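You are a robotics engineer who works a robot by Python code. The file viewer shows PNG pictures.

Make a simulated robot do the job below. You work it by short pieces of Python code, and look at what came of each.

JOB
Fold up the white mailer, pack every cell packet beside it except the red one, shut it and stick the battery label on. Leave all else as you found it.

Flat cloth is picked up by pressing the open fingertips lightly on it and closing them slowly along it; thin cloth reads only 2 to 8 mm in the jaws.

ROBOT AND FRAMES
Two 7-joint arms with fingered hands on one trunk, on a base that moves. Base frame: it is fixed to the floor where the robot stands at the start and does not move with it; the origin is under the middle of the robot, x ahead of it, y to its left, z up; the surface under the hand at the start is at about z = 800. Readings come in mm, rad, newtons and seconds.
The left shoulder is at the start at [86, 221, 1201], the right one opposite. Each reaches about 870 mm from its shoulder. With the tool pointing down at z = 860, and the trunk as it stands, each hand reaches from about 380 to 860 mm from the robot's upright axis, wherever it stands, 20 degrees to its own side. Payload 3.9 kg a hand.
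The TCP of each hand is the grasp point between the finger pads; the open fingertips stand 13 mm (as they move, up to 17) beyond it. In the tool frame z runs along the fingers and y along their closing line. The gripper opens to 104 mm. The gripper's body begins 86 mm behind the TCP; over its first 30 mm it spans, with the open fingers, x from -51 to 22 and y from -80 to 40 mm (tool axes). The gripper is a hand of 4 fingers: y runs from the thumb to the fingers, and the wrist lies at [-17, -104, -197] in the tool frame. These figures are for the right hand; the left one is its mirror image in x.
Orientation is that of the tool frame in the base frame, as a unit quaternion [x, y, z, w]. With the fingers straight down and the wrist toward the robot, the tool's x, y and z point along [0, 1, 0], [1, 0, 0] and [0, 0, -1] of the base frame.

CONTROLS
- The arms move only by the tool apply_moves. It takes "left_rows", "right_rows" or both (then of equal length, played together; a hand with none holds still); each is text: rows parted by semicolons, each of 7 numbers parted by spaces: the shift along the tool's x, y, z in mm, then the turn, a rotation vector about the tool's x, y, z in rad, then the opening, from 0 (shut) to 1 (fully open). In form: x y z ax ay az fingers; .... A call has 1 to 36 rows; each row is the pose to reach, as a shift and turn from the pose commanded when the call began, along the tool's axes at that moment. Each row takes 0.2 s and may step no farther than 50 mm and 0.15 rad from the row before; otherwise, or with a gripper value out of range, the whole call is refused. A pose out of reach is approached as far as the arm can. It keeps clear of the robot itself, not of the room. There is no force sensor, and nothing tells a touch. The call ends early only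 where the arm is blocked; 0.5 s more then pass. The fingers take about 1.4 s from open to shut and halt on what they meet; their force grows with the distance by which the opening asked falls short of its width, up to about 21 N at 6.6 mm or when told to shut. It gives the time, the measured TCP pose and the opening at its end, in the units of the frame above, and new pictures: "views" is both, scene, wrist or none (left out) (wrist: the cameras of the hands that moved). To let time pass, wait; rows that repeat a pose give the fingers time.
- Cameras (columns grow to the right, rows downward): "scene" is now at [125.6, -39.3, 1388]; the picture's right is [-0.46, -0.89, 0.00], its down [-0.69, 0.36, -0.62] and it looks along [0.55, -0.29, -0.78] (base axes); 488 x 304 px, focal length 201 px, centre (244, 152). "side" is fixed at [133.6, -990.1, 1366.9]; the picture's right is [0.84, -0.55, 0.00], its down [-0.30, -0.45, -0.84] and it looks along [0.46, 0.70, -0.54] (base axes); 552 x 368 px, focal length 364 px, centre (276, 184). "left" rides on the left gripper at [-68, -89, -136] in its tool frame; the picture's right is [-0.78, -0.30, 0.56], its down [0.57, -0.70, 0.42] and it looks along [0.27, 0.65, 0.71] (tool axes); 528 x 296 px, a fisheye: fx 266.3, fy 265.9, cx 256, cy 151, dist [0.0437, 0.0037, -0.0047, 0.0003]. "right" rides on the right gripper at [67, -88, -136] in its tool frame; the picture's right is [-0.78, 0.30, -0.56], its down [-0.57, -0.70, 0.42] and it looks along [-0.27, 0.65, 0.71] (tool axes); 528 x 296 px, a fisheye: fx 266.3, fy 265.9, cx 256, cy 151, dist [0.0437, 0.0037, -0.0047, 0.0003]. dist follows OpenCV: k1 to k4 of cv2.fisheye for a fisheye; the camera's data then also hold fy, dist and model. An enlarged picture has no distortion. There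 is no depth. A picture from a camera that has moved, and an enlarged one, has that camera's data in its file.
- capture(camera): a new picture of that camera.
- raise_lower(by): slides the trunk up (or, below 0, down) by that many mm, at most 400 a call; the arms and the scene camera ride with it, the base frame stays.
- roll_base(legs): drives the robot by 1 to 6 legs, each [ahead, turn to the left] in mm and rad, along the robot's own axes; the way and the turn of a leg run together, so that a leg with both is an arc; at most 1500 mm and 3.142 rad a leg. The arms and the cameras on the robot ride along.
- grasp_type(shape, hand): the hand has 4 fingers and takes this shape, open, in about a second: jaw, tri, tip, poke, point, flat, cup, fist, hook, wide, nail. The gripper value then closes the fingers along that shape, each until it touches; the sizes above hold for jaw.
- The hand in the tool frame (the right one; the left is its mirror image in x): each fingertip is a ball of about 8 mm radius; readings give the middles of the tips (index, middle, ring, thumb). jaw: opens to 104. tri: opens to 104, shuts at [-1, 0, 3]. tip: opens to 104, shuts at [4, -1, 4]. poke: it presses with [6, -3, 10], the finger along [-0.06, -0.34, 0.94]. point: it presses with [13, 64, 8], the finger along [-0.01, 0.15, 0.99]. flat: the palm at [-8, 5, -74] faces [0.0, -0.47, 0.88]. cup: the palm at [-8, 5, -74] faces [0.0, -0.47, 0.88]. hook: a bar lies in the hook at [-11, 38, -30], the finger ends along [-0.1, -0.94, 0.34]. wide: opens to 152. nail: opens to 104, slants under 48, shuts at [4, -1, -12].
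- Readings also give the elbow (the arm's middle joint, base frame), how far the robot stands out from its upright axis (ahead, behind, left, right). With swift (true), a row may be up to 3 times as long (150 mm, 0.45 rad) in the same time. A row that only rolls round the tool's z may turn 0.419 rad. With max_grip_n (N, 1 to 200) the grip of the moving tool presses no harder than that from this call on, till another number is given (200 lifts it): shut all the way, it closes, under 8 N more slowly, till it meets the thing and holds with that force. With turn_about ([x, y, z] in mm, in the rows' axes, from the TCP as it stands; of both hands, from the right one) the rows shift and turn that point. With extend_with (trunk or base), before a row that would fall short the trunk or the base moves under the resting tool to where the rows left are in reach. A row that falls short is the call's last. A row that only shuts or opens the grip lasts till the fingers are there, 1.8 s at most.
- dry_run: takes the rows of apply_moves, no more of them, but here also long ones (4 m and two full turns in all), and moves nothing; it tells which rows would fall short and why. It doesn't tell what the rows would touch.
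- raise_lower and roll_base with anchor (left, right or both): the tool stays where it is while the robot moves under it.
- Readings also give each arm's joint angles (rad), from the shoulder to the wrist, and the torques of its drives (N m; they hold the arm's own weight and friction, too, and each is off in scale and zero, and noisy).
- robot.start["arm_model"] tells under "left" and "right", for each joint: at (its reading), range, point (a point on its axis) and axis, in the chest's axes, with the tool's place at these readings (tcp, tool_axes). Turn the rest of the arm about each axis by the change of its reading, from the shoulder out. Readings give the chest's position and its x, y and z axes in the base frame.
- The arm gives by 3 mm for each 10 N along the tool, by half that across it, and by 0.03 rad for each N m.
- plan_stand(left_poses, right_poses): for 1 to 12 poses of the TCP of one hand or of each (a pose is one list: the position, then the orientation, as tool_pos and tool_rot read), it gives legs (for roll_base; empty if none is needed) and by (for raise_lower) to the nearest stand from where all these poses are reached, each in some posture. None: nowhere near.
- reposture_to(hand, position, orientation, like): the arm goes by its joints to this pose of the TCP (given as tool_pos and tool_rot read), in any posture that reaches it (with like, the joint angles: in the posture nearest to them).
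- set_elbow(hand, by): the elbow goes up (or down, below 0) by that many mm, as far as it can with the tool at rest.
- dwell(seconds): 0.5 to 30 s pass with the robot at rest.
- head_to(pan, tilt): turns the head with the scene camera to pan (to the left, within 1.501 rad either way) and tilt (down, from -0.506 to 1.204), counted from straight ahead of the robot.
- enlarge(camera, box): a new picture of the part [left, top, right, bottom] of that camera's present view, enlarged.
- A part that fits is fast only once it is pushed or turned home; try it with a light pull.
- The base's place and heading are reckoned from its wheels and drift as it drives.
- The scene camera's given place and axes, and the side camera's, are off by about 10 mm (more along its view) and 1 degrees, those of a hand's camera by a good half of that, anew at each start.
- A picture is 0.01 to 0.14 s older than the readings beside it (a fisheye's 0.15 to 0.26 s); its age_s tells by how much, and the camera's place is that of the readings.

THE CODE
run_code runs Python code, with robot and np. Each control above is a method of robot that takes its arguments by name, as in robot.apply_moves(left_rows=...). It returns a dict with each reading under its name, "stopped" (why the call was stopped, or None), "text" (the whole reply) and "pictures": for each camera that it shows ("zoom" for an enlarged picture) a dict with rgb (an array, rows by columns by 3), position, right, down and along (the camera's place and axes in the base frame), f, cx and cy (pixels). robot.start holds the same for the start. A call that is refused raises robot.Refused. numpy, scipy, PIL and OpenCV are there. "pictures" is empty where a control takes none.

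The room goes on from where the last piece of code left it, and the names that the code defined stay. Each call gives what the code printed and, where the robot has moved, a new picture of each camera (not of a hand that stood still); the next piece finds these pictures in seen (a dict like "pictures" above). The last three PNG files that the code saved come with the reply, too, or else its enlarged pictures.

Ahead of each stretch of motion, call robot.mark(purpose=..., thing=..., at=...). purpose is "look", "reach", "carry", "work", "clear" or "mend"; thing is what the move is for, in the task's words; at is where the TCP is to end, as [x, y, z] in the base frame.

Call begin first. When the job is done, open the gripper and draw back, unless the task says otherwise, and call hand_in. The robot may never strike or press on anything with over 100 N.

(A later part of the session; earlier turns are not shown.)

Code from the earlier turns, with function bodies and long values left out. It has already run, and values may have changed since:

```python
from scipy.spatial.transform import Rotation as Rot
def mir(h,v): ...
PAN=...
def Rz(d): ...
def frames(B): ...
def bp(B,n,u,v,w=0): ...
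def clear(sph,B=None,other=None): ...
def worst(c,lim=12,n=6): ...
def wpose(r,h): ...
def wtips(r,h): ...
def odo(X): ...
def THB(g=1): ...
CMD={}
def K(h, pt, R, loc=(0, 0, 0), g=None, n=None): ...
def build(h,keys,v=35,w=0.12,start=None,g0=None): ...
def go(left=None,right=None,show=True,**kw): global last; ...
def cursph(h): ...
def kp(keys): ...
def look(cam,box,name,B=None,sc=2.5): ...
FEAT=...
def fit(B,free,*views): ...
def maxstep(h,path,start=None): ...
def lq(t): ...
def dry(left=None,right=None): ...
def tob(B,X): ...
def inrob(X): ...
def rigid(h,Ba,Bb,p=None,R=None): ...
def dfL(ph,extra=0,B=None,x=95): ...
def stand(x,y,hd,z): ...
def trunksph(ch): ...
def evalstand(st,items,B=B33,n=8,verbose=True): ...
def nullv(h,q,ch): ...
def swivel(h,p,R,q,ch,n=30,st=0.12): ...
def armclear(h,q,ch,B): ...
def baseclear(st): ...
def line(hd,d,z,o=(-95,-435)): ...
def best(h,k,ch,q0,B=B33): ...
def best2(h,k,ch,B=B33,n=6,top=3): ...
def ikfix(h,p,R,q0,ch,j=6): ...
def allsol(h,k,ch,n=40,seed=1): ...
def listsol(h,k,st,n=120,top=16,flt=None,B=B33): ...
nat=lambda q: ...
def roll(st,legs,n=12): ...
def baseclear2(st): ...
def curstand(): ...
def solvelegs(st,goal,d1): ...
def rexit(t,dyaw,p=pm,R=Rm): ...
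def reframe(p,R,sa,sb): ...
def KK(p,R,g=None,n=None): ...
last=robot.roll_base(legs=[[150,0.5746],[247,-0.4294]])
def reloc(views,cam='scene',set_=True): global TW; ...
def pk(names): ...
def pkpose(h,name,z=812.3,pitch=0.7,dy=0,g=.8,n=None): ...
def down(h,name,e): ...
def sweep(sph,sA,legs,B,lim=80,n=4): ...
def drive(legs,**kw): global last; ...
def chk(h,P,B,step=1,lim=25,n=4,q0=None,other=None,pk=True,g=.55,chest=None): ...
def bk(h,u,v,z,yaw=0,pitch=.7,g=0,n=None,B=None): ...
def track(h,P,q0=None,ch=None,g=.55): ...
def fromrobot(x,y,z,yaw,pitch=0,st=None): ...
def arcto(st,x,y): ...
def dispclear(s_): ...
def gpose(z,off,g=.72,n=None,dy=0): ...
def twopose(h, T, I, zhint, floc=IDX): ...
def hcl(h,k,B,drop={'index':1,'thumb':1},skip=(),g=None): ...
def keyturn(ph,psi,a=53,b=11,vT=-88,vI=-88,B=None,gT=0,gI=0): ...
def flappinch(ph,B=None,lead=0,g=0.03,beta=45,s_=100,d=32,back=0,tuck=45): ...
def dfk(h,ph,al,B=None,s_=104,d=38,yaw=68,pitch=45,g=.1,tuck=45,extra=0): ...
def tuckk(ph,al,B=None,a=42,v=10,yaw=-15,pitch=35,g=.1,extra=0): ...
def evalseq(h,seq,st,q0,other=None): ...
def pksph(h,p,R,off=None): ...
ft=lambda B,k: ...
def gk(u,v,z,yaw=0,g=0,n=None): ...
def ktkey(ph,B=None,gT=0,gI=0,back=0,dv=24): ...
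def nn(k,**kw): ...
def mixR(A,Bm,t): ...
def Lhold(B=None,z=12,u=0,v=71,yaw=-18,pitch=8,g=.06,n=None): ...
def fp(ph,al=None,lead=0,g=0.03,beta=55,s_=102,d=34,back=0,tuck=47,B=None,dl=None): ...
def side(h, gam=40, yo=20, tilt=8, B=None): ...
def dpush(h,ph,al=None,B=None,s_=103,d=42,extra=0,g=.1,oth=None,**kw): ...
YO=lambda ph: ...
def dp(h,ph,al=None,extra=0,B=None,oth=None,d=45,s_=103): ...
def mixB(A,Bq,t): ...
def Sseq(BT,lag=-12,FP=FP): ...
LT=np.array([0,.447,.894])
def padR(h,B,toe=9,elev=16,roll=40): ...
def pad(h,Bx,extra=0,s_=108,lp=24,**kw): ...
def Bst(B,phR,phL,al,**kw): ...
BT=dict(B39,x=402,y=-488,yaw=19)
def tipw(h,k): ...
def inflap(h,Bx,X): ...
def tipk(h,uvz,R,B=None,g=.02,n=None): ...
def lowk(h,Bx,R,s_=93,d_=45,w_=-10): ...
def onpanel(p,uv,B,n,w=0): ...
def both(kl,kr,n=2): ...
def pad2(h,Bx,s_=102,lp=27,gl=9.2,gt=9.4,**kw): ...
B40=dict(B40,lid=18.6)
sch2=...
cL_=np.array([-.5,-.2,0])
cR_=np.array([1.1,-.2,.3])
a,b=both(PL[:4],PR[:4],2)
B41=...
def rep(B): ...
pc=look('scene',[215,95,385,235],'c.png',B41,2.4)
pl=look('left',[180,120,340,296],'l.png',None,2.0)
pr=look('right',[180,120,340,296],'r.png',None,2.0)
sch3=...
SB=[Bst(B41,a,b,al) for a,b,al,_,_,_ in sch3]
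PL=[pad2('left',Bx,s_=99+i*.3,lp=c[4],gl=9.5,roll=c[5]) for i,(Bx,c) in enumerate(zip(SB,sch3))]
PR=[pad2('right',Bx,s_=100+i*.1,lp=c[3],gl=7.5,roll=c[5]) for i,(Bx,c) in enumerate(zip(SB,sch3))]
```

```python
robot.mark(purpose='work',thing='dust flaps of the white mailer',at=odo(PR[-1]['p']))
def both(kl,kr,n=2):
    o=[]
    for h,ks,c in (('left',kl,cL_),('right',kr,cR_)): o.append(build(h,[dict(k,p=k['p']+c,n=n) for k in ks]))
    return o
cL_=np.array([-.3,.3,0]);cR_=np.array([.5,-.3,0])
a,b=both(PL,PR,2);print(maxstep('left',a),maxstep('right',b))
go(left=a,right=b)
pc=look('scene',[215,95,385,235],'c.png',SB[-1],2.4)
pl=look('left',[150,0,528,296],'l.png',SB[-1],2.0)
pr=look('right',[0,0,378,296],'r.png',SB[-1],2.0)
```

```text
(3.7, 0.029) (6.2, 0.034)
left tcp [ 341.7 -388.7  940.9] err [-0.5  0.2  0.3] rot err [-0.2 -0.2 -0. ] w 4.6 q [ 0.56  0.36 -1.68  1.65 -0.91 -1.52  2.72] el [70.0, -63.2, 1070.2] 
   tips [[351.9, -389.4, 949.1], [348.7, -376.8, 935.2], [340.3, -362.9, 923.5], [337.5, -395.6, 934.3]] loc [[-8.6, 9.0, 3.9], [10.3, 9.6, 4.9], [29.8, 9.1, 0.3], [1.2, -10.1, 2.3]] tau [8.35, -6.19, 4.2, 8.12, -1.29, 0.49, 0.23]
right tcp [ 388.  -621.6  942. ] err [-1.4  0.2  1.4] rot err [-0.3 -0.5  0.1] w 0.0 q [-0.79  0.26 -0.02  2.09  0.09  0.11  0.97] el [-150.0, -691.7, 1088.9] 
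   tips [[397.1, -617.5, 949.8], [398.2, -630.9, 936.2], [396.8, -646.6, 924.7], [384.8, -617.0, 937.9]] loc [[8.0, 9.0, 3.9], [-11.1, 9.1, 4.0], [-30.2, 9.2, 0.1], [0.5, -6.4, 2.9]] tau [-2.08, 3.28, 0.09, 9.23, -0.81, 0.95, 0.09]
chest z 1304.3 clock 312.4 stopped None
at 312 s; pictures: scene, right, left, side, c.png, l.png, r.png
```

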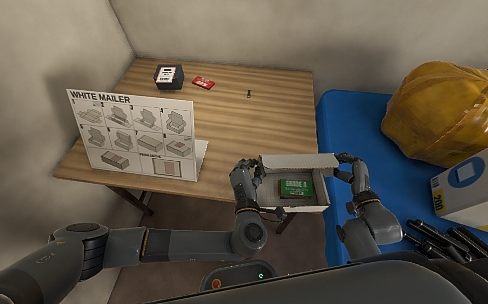

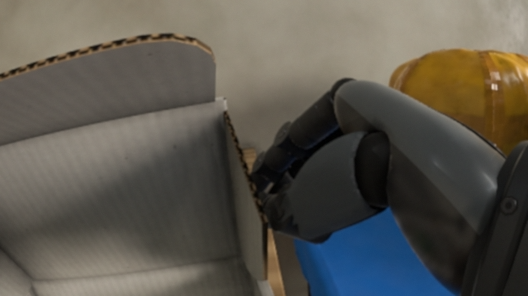

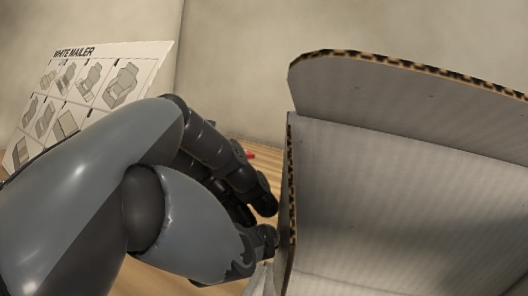

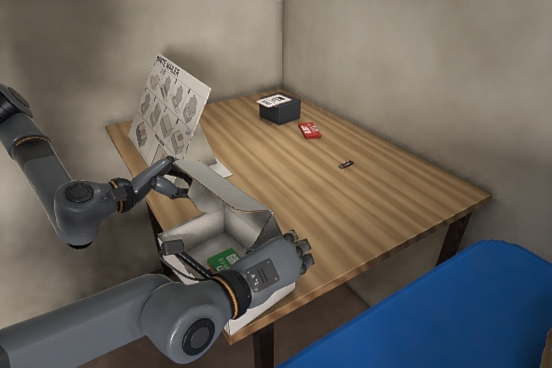

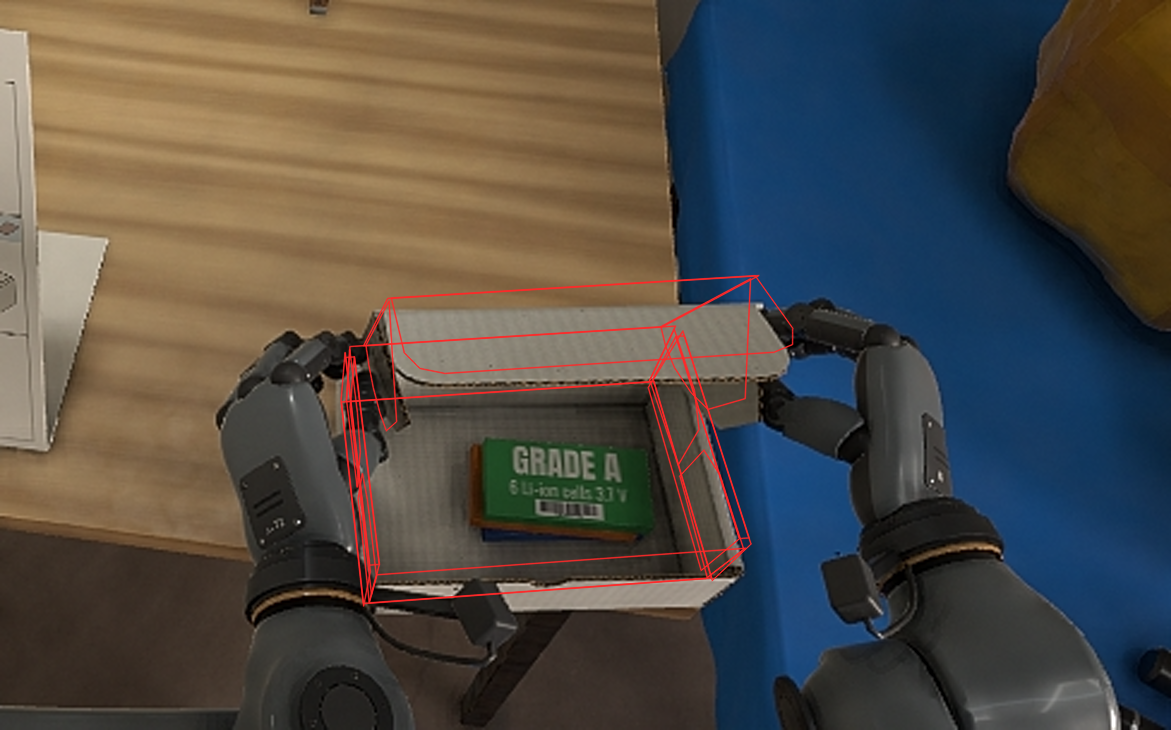

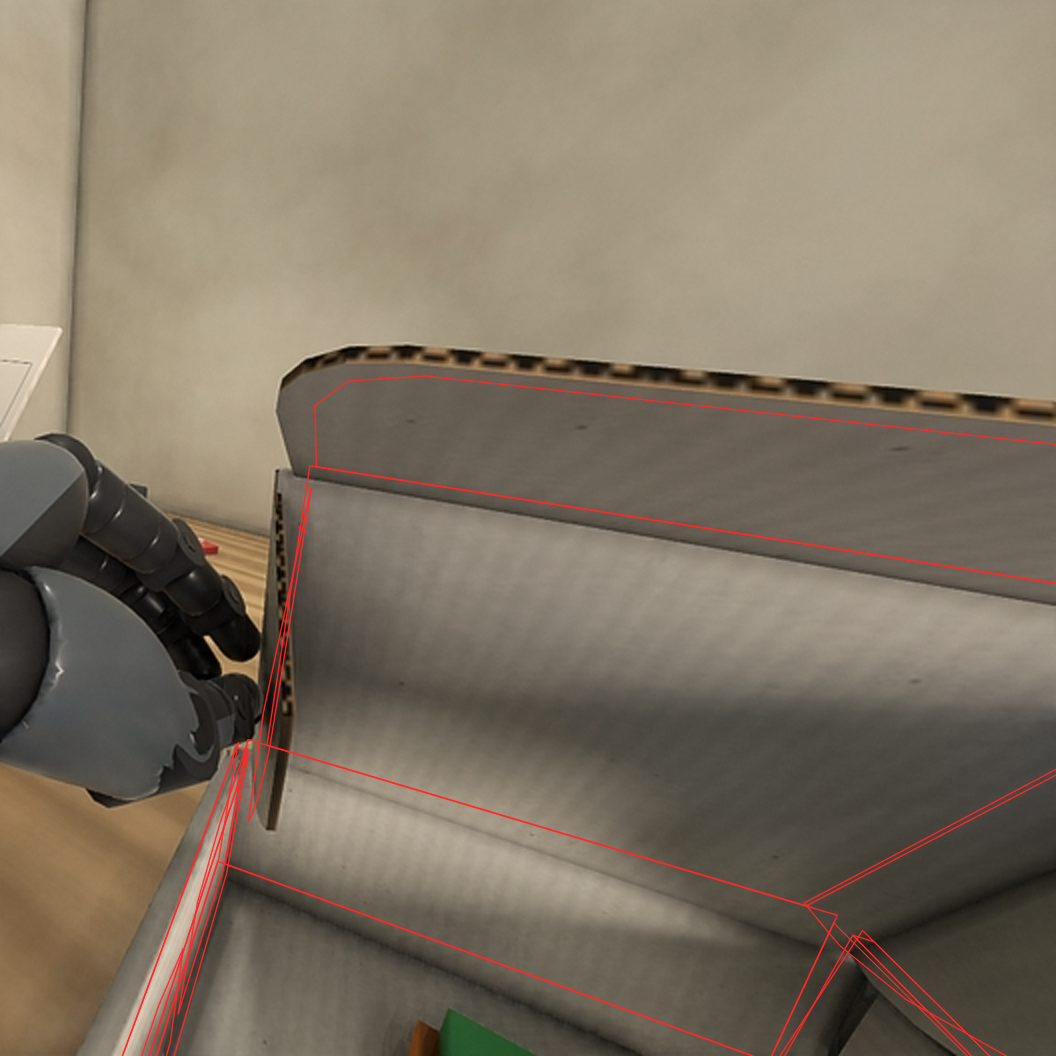

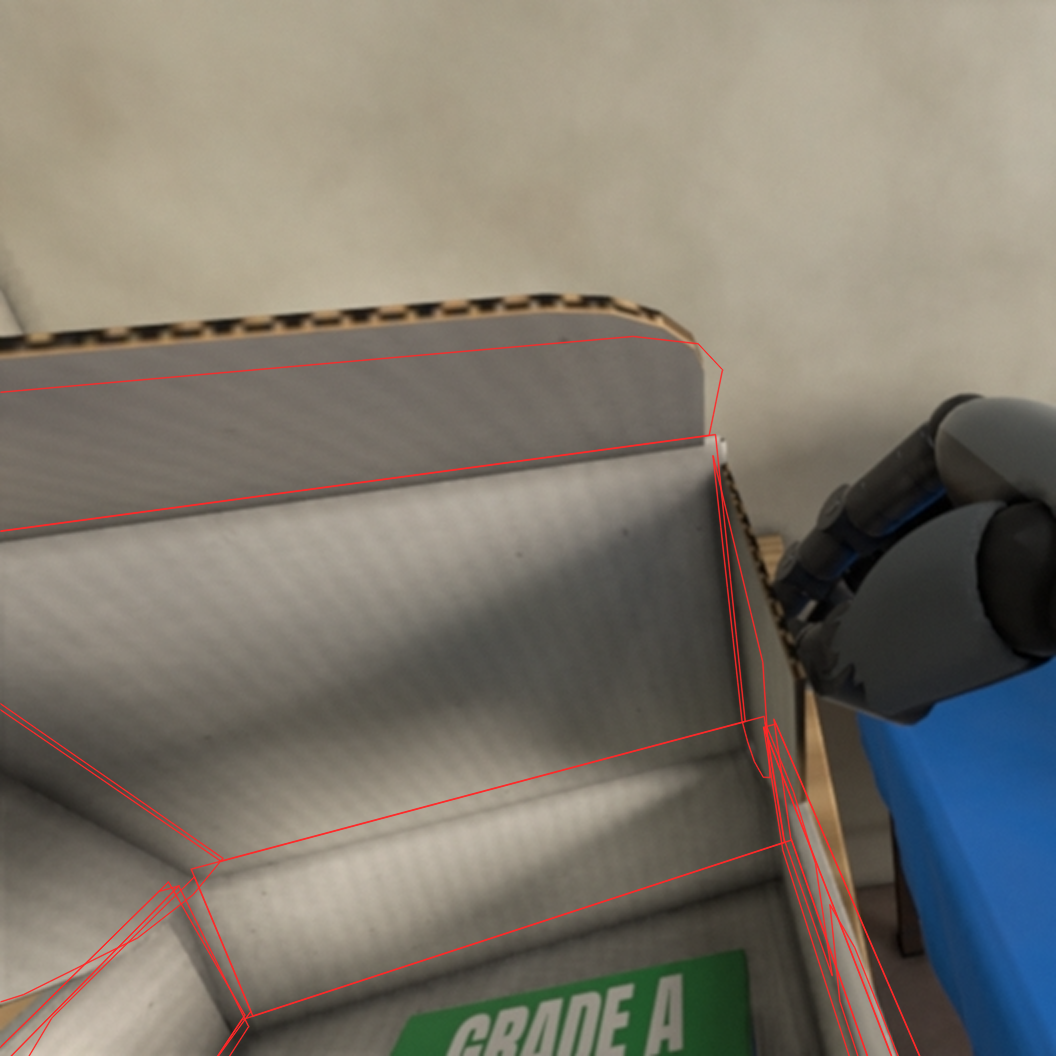

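```python
B42=fit(dict(SB[-1],dustL=100,dustR=82),['x','y','yaw','lid','dustL','dustR'],(pl,{'dustL':(287,712),'dustL2':(272,828),'lidLi':(294,473)}),(pr,{'dustR':(804,684),'dustR2':(800,800),'lidRi':(704,443)}),(pc,{'dustR':(760,419),'dustR2':(721,428),'lidR':(762,304),'lidL':(376,311),'frontR':(742,572),'baseFR':(702,605),'dustL':(407,419)}))
rep(B42)
pc=look('scene',[240,135,350,225],'c.png',B42,2.4)
pl=look('left',[180,100,376,296],'l.png',B42,2.0)
pr=look('right',[160,100,356,296],'r.png',B42,2.0)
```

```text
{'x': 334.1, 'y': -505.0, 'yaw': 7.7, 'lid': 25.3, 'dustL': 102.7, 'dustR': 79.0} rms px 4.0 [('dustL', [1.0, 7.0]), ('lidLi', [7.0, -6.0]), ('lidL', [1.0, -10.0]), ('frontR', [-6.0, -1.0])]
left tip [ 18.1 108.  134.3] in flap [ 80.   36.1 -12.7] idx [ 88.7  16.4 -12.6] lp,s,gap [28.5 96.8 26.6] thumb/dustL:2 index/dustL:4 index/lid:11
right tip [  35.2 -117.7  137.9] in flap [ 77.4  23.1 -10. ] idx [ 84.4   8.2 -15.1] lp,s,gap [ 50.5 106.6 -15.8] thumb/dustR:-4 index/dustR:6 index/lid:7
at 312 s; pictures: c.png, l.png, r.png
```

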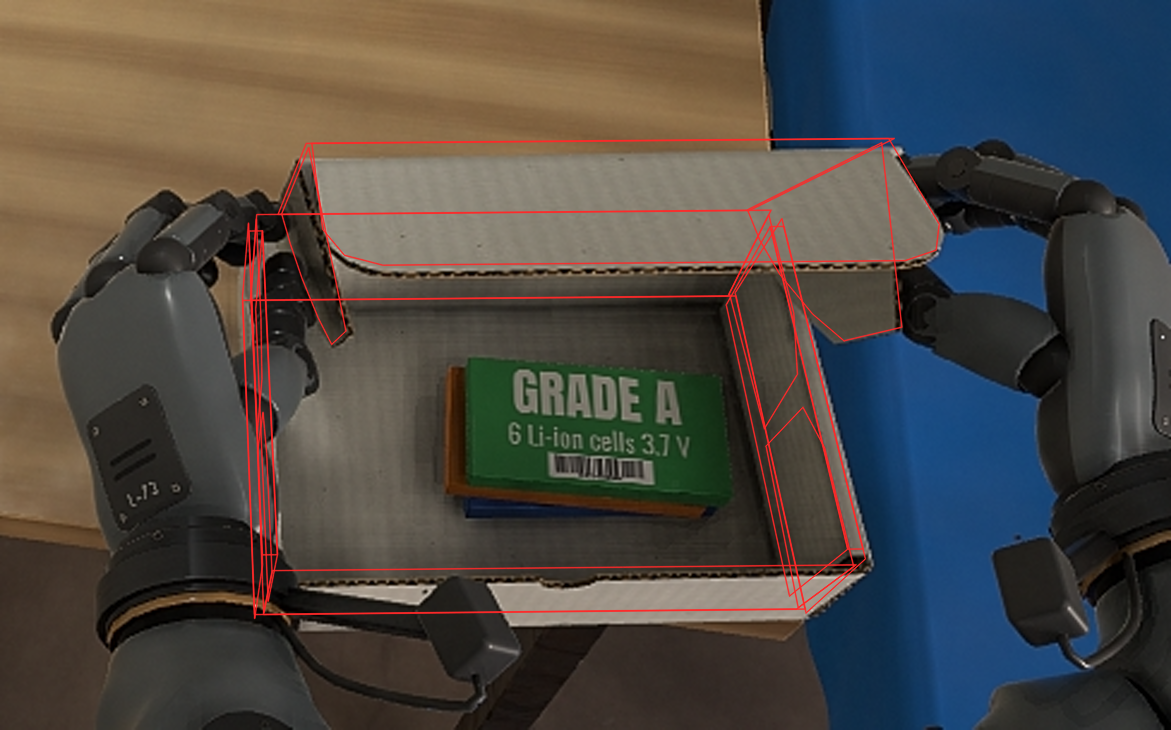

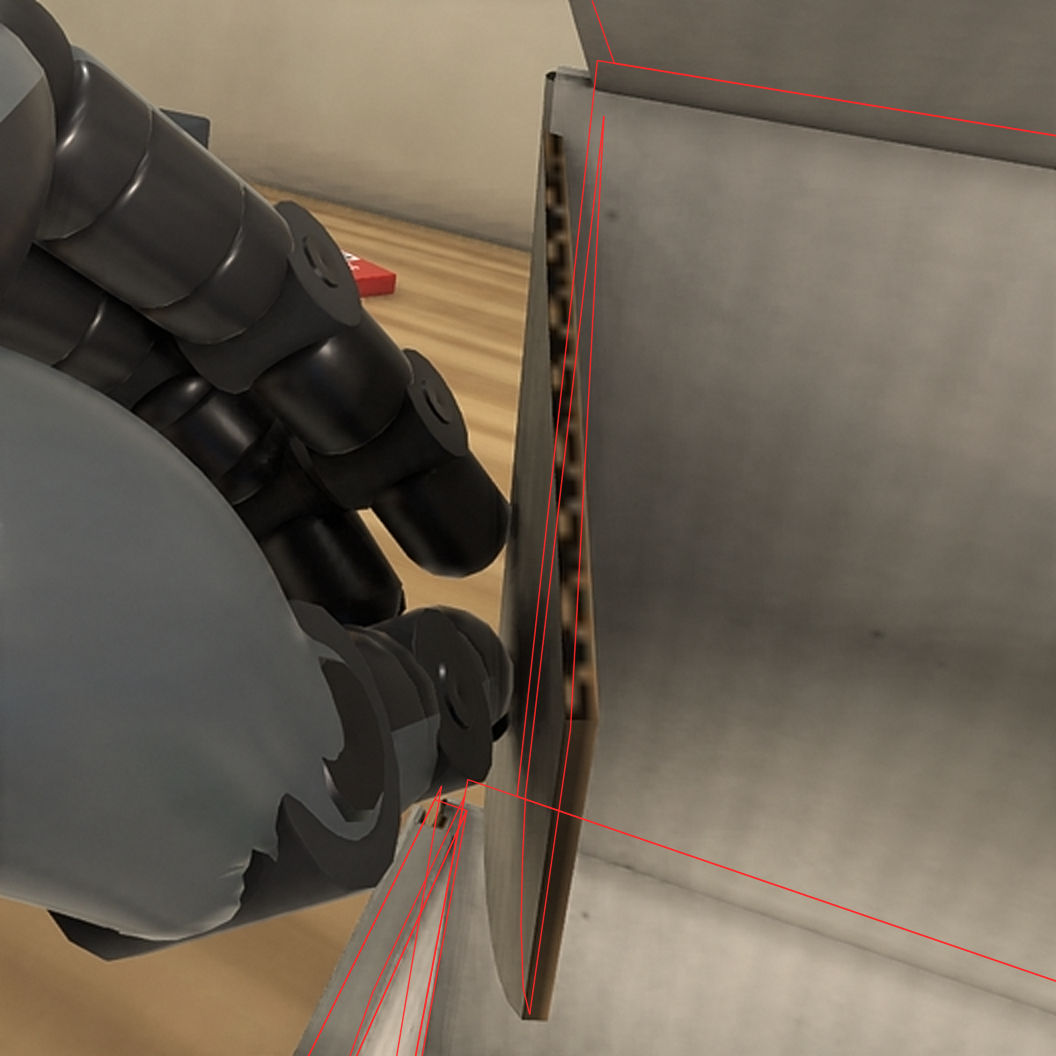

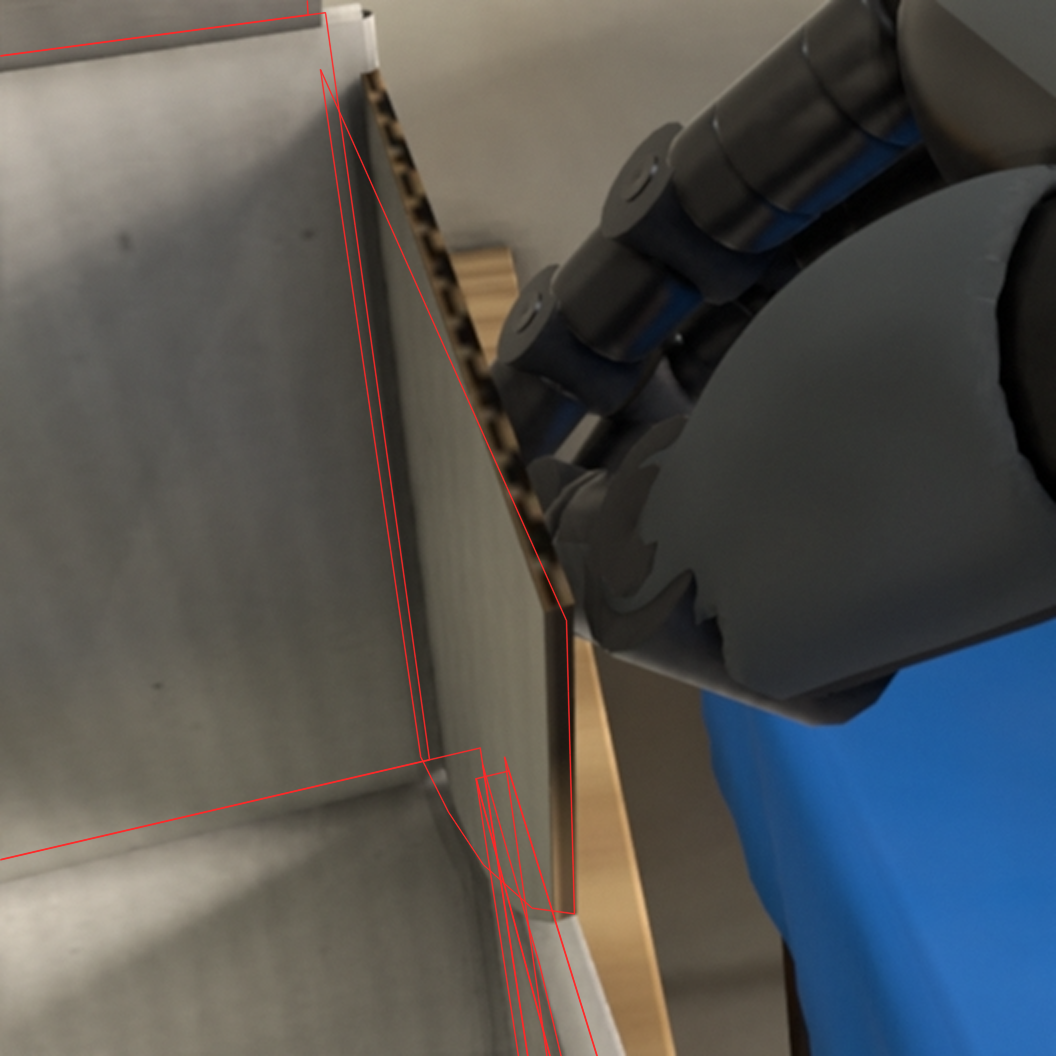

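```python
HV=106.4
for n_,sg in (('dustL',1),('dustR',-1)):
    P_=(np.array([[148,0],[287,0],[260,65],[207.5,65],[185,51.5],[163,31.5],[152,14.5]])+[0,HV])*[1,sg]
    PAN[n_]=('lid',(0,sg*HV),(0,sg),P_ if sg>0 else P_[::-1])
FEAT.update(dustL=('dustL',260,HV+65),dustR=('dustR',260,-HV-65),dustL2=('dustL',207.5,HV+65),dustR2=('dustR',207.5,-HV-65),rootL=('dustL',287,HV+1.5),rootR=('dustR',287,-HV-1.5))
def inflap(h,Bx,X):
    n_='dustL' if h=='left' else 'dustR';t,R=frames(Bx)[n_];a=R.T@(X-t);return np.array([a[0]-146.5,abs(a[1])-HV,a[2]])
def onflap(h,Bx,sdw):
    sg=1 if h=='left' else -1;return bp(Bx,'dustL' if sg>0 else 'dustR',146.5+sdw[0],sg*(HV+sdw[1]),sdw[2])
def rep(B):
  for h in ('left','right'):
    t_=wtips(last,h)[3];print(h,'tip',tob(B,t_).round(1),'in flap',inflap(h,B,t_).round(1),'idx',inflap(h,B,wtips(last,h)[0]).round(1),worst(clear(cursph(h),B),15,5))
B42=fit(B42,['x','y','yaw','lid','dustL','dustR'],(pl,{'dustL':(582,718),'dustL2':(535,1019),'lidLi':(592,85),'rootL':(555,134)}),(pr,{'dustR':(560,607),'dustR2':(564,914),'lidRi':(322,22),'rootR':(371,71)}),(pc,{'dustR':(897,328),'dustR2':(837,343),'lidR':(902,150),'lidL':(298,159),'frontR':(870,567),'baseFR':(808,618),'dustL':(351,333)}))
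rep(B42)
pc=look('scene',[240,135,350,225],'c.png',B42,2.4)
pl=look('left',[180,100,376,296],'l.png',B42,2.0)
pr=look('right',[160,100,356,296],'r.png',B42,2.0)
```

```text
{'x': 333.1, 'y': -505.2, 'yaw': 8.4, 'lid': 25.1, 'dustL': 105.4, 'dustR': 81.8} rms px 11.3 [('dustL', [-0.0, 14.0]), ('lidLi', [16.0, -20.0]), ('rootL', [26.0, -16.0]), ('dustR', [-1.0, 13.0]), ('lidRi', [-17.0, -6.0]), ('rootR', [-32.0, -0.0]), ('lidR', [-1.0, -13.0]), ('lidL', [2.0, -10.0]), ('frontR', [-8.0, -5.0]), ('baseFR', [-3.0, -8.0])]
left tip [ 20.4 107.8 134.3] in flap [ 79.1  34.5 -10.9] idx [87.8 14.8 -9.7] thumb/dustL:-0 index/dustL:1 index/lid:9 mid/dustL:15
right tip [  34.8 -118.1  137.9] in flap [77.5 22.8 -8.5] idx [ 84.5   7.8 -13. ] thumb/dustR:-5 index/dustR:4 index/lid:7
at 312 s; pictures: c.png, l.png, r.png
```

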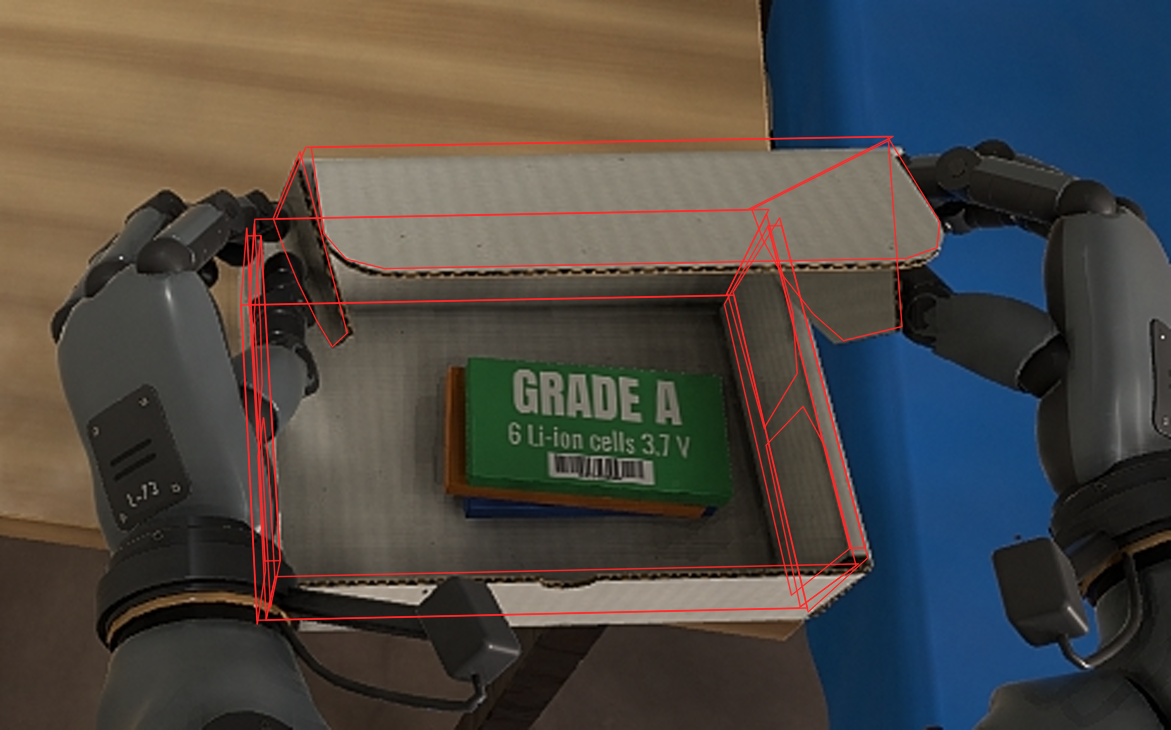

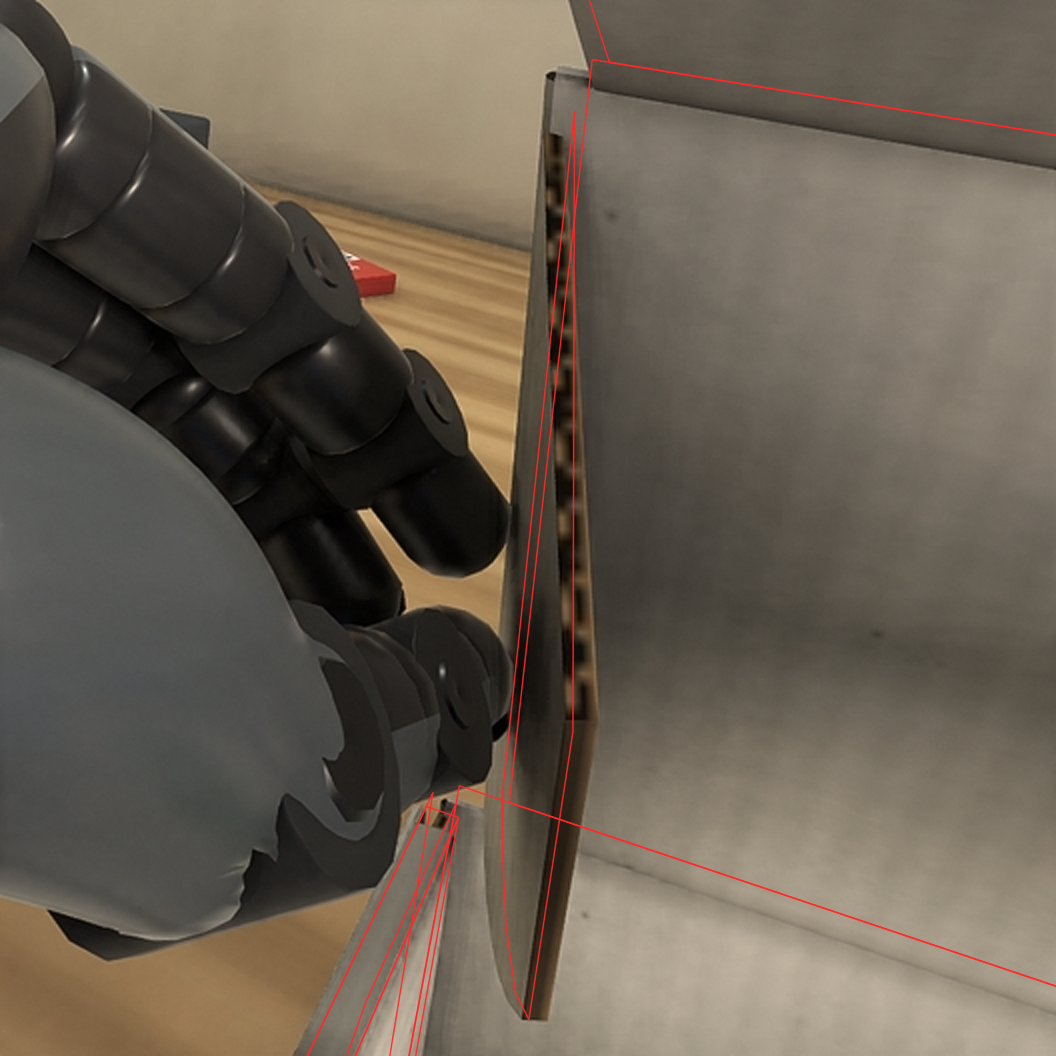

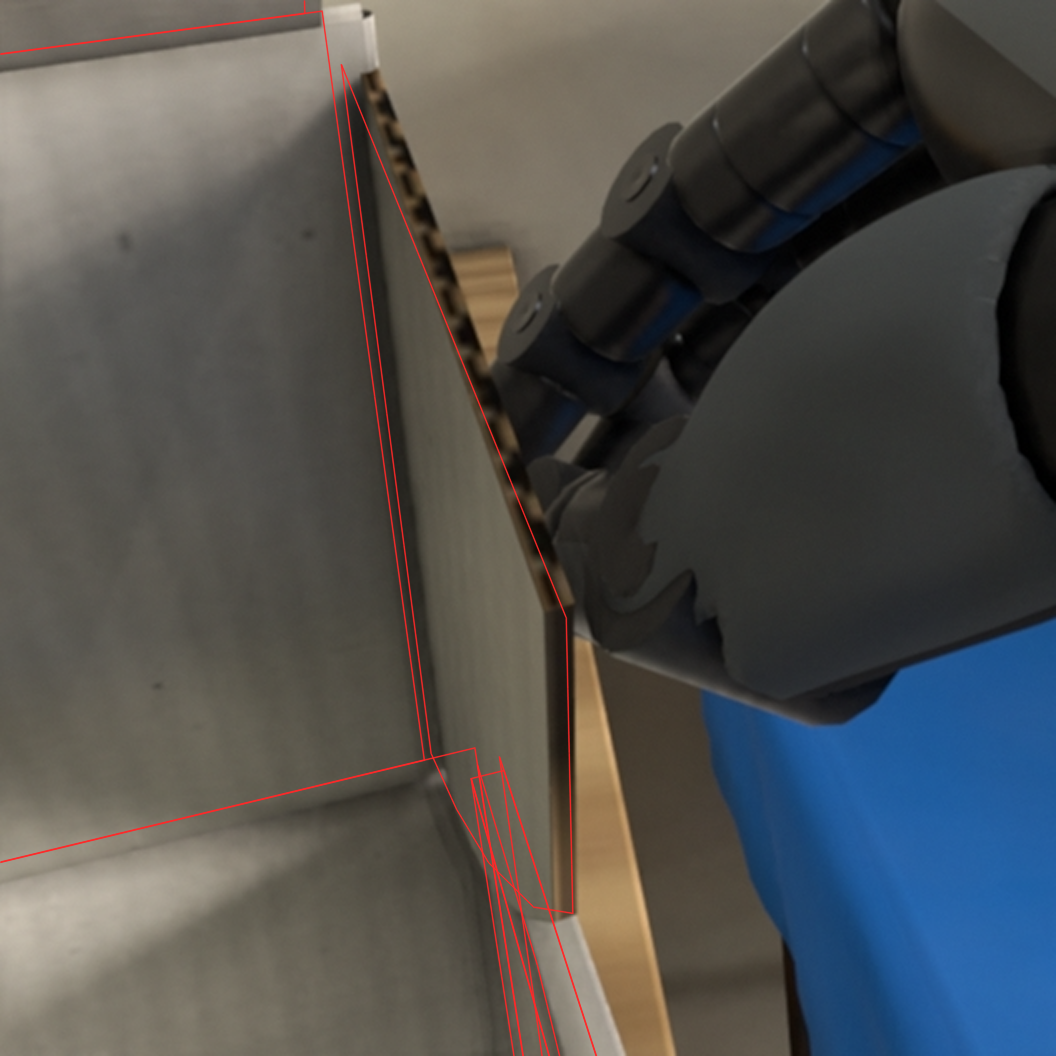

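```python
sdL=inflap('left',B42,wtips(last,'left')[3]);sdR=inflap('right',B42,wtips(last,'right')[3])
# tip place in the tool frame as measured (under load), relative to the commanded pose
locs={h:CMD[h][1].T@(wtips(last,h)[3]-CMD[h][0]) for h in ('left','right')};print(locs)
def tk(h,Bx,sd,R,n=1): return dict(p=onflap(h,Bx,sd)-R@locs[h],R=R,loc=locs[h],g=.02,n=n)
RL=CMD['left'][1];RRa=CMD['right'][1];RRb=padR('right',B42,toe=2,elev=16,roll=48)
print(Rot.from_matrix(RRb@RRa.T).as_rotvec(degrees=True))
al0=180-85-B42['lid']
st=[(85,102,al0,.33),(88.5,98,al0,.67),(92,94.5,al0-.5,1),(92,94,67,1),(92,94,64,1),(92,94,61,1),(92,94,58,1)]
SB=[Bst(B42,a,b,al) for a,b,al,t in st]
a=build('left',[tk('left',Bx,sdL,RL) for Bx in SB]);b=build('right',[tk('right',Bx,sdR,mixR(RRa,RRb,c[3])) for Bx,c in zip(SB,st)])
print(maxstep('left',a),maxstep('right',b));chk('right',b,SB,pk=False,g=.02,lim=30,n=6,step=3,other=track('left',a,g=.02))
if dry(left=a,right=b):
    robot.mark(purpose='work',thing='lid of the white mailer',at=odo(b[-1][0]))
    go(left=a,right=b)
    pc=look('scene',[240,135,350,225],'c.png',SB[-1],2.4)
    pl=look('left',[180,100,376,296],'l.png',SB[-1],2.0)
    pr=look('right',[160,100,356,296],'r.png',SB[-1],2.0)
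```

```text
{'left': array([  1.26, -10.11,   1.69]), 'right': array([ 1.59, -6.94,  1.42])}
[-0.   0.  -9.9]
(4.5, 0.0) (4.2, 0.059)
0 [  38. -123.  140.] [-0.8  0.2 -0.   2.1  0.   0.1  0.9]  thumb/dustR:-5 index/dustR:4 index/lid:7 mid/dustR:16 thumb/lid:16 mid/lid:21
3 [  33. -120.  138.] [-0.8 -0.1 -0.   2.1 -0.   0.1  0.9]  thumb/dustR:-5 index/dustR:4 index/lid:7 thumb/lid:16 mid/dustR:16 mid/lid:21
6 [  24. -120.  129.] [-0.8 -0.1 -0.   2.1 -0.1  0.1  0.9]  thumb/dustR:-5 index/dustR:4 index/lid:7 mid/dustR:16 thumb/lid:17 mid/lid:22
dry: every row is in reach
left tcp [ 332.  -382.8  927.4] err [1.3 0.6 0.2] rot err [-0.2 -0.2 -0. ] w 1.6 q [ 0.53  0.37 -1.7   1.64 -0.94 -1.52  2.75] el [58.5, -59.7, 1062.7] 
   tips [[342.2, -383.5, 935.6], [337.0, -371.7, 920.3], [330.6, -357.0, 910.0], [327.8, -391.1, 920.1]] loc [[-8.6, 9.0, 3.9], [11.3, 7.3, 4.3], [29.8, 9.1, 0.3], [0.8, -11.4, 3.0]] tau [7.9, -6.19, 3.99, 7.84, -1.17, 0.26, 0.2]
right tcp [ 373.2 -620.3  929. ] err [-1.   0.4  0.3] rot err [-0.1 -0.1  0. ] w 0.6 q [-0.83 -0.04 -0.03  2.12  0.09  0.08  0.76] el [-167.3, -607.4, 1081.9] 
   tips [[382.9, -617.8, 936.7], [381.5, -631.1, 923.1], [377.3, -646.3, 911.6], [368.3, -613.9, 921.6]] loc [[8.0, 9.0, 3.9], [-11.1, 9.1, 4.0], [-30.2, 9.2, 0.1], [-1.2, -10.2, 3.5]] tau [-2.07, 1.77, -0.1, 9.29, -0.78, 0.91, 0.03]
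chest z 1304.2 clock 314.3 stopped None
at 314 s; pictures: scene, right, left, side, c.png, l.png, r.png
```

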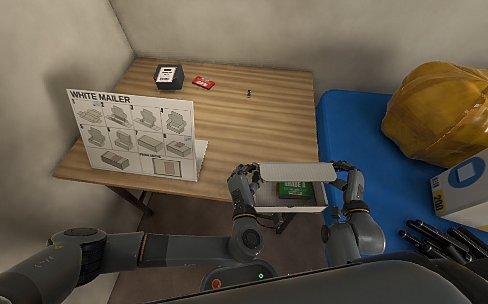

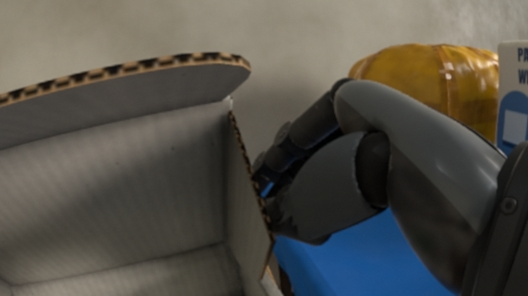

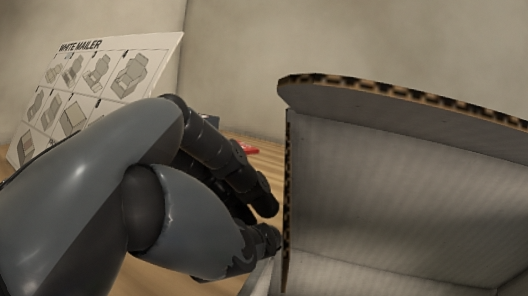

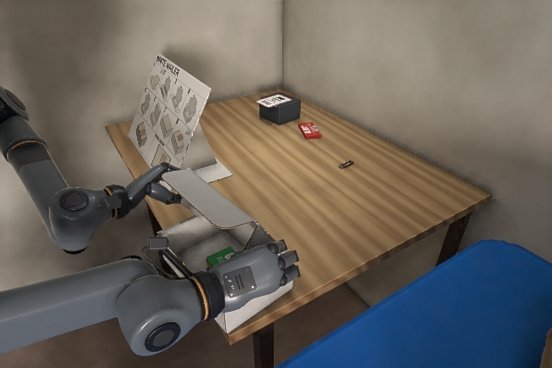

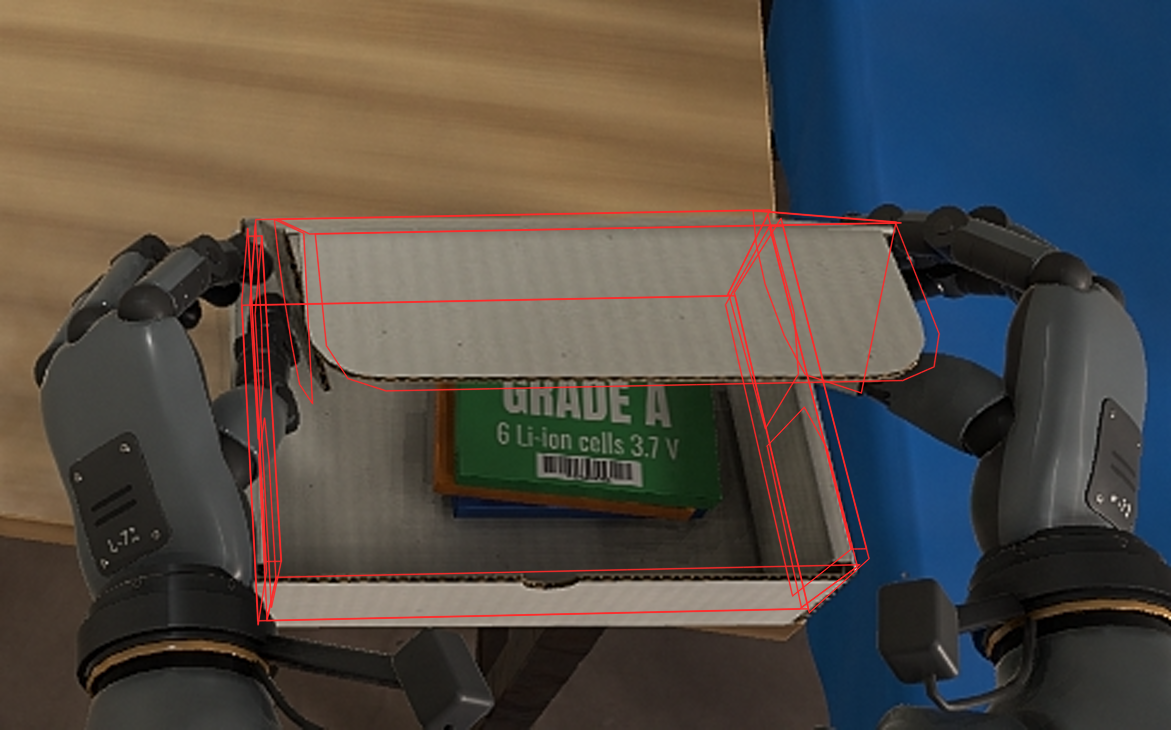

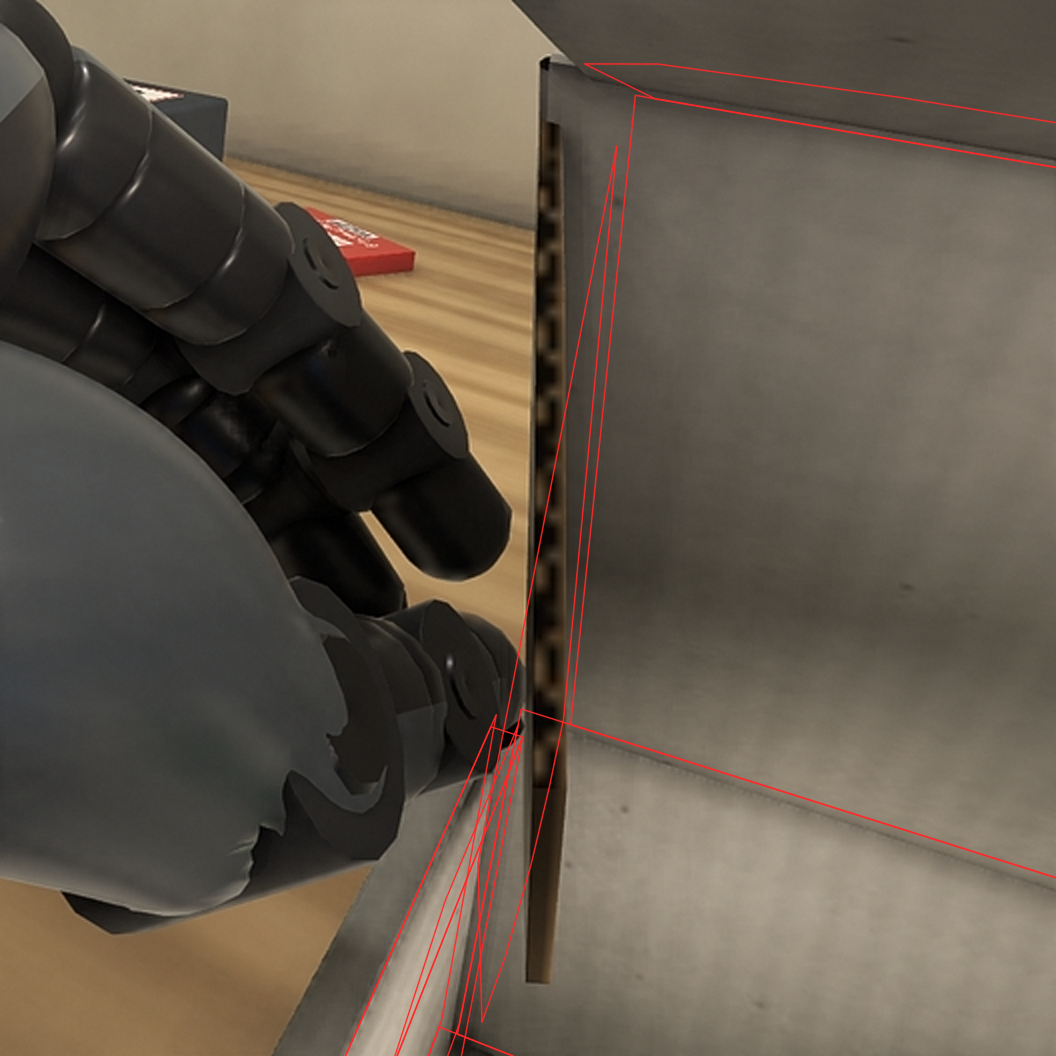

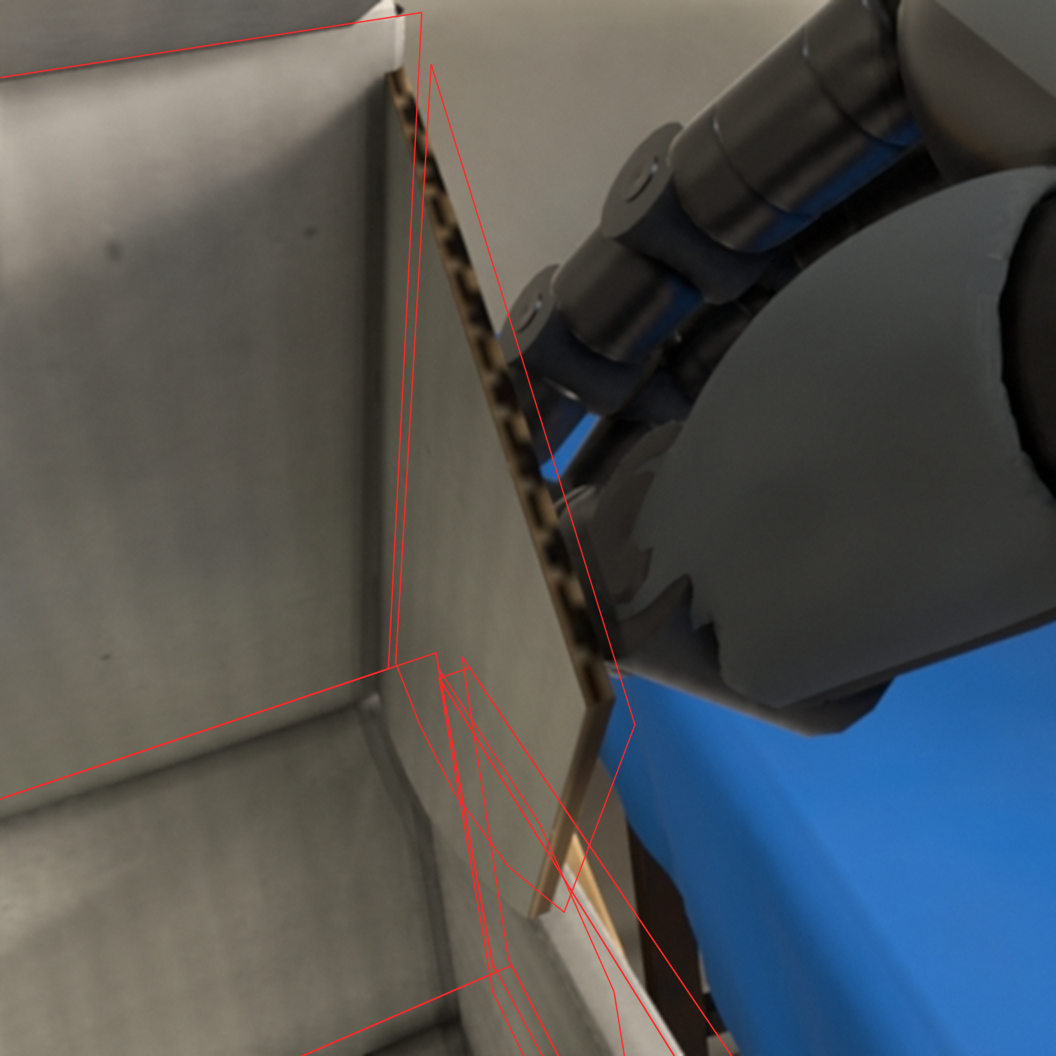

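```python
B43=fit(dict(SB[-1],dustL=102),['x','y','yaw','lid','dustL','dustR'],(pl,{'dustL':(550,787),'dustL2':(538,982),'rootL':(550,122)}),(pr,{'dustR':(598,703),'dustR2':(538,916),'rootR':(396,71)}),(pc,{'dustR':(866,393),'lidR':(895,227),'lidL':(290,231),'frontR':(857,568),'baseFR':(800,620),'dustL':(326,389),'frontL':(262,578),'notchR':(578,575),'notchL':(523,577)}))
rep(B43);print(180-85-B43['lid'])
sdL=inflap('left',B43,wtips(last,'left')[3]);sdR=inflap('right',B43,wtips(last,'right')[3])
locs={h:CMD[h][1].T@(wtips(last,h)[3]-CMD[h][0]) for h in ('left','right')};print(locs)
RRb=CMD['right'][1]
SB=[Bst(B43,B43['dustR'],B43['dustL']-k,al) for k,al in ((1,55),(2,51),(3,47),(4,43),(5,40),(5,37))]
a=build('left',[tk('left',Bx,sdL,RL) for Bx in SB]);b=build('right',[tk('right',Bx,sdR,RRb) for Bx in SB])
chk('left',a,SB,pk=False,g=.02,lim=40,n=8,step=3);chk('right',b,SB,pk=False,g=.02,lim=40,n=8,step=3,other=track('left',a,g=.02))
pc=look('scene',[240,135,350,225],'c.png',B43,2.4)
```

```text
{'x': 331.2, 'y': -500.2, 'yaw': 7.3, 'lid': 34.9, 'dustL': 102.7, 'dustR': 89.6} rms px 10.3 [('dustL', [1.0, 16.0]), ('dustL2', [-2.0, 13.0]), ('rootL', [40.0, -5.0]), ('dustR2', [7.0, -0.0]), ('rootR', [-17.0, -15.0]), ('dustR', [-10.0, -2.0]), ('lidR', [1.0, -9.0]), ('lidL', [-0.0, -12.0]), ('frontR', [-9.0, 4.0]), ('baseFR', [-7.0, -1.0]), ('frontL', [-7.0, -4.0])]
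left tip [ 10.5 108.7 120.1] in flap [ 76.7  36.4 -10.5] idx [ 82.5  14.7 -11.5] thumb/dustL:1 index/dustL:3 index/lid:11
right tip [  22.4 -117.5  121.6] in flap [ 72.1  26.8 -10.9] idx [ 78.3   7.2 -16.8] thumb/dustR:-2 index/dustR:8 index/lid:11
60.1
{'left': array([  0.75, -10.12,   3.79]), 'right': array([ -0.82, -10.93,   2.8 ])}
0 [ 10. 117. 121.] [ 0.4  0.4 -1.6  1.6 -1.1 -1.4  2.7]  thumb/dustL:1 index/dustL:3 index/lid:12 mid/dustL:17 mid/lid:26 thumb/lid:27 ring/brL:29 ring/outL:29
3 [  4. 118. 104.] [ 0.2  0.3 -1.4  1.5 -1.3 -1.2  2.7]  thumb/dustL:1 index/dustL:4 index/lid:12 thumb/brL:16 thumb/inL:16 thumb/outL:17 mid/dustL:18 mid/brL:19
5 [  2. 119.  96.] [ 0.1  0.3 -1.3  1.5 -1.4 -1.2  2.7]  thumb/dustL:0 index/dustL:4 thumb/brL:7 thumb/inL:7 thumb/outL:8 mid/brL:11 mid/outL:11 index/lid:13
0 [  23. -125.  123.] [-0.8 -0.  -0.   2.1  0.1  0.1  0.8]  thumb/dustR:-1 index/dustR:8 index/lid:11 thumb/lid:18 mid/dustR:20 mid/lid:26 thumb/brR:35 thumb/outR:35
3 [  15. -125.  109.] [-0.8 -0.  -0.   2.1  0.1  0.1  0.8]  thumb/dustR:-1 index/dustR:8 index/lid:11 thumb/lid:18 mid/dustR:20 thumb/brR:21 thumb/outR:21 thumb/inR:21
5 [  13. -125.  102.] [-0.8 -0.  -0.   2.   0.1  0.2  0.8]  thumb/dustR:-1 index/dustR:8 index/lid:11 thumb/brR:13 thumb/outR:13 thumb/inR:14 thumb/lid:18 mid/brR:20
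at 314 s; pictures: c.png
```

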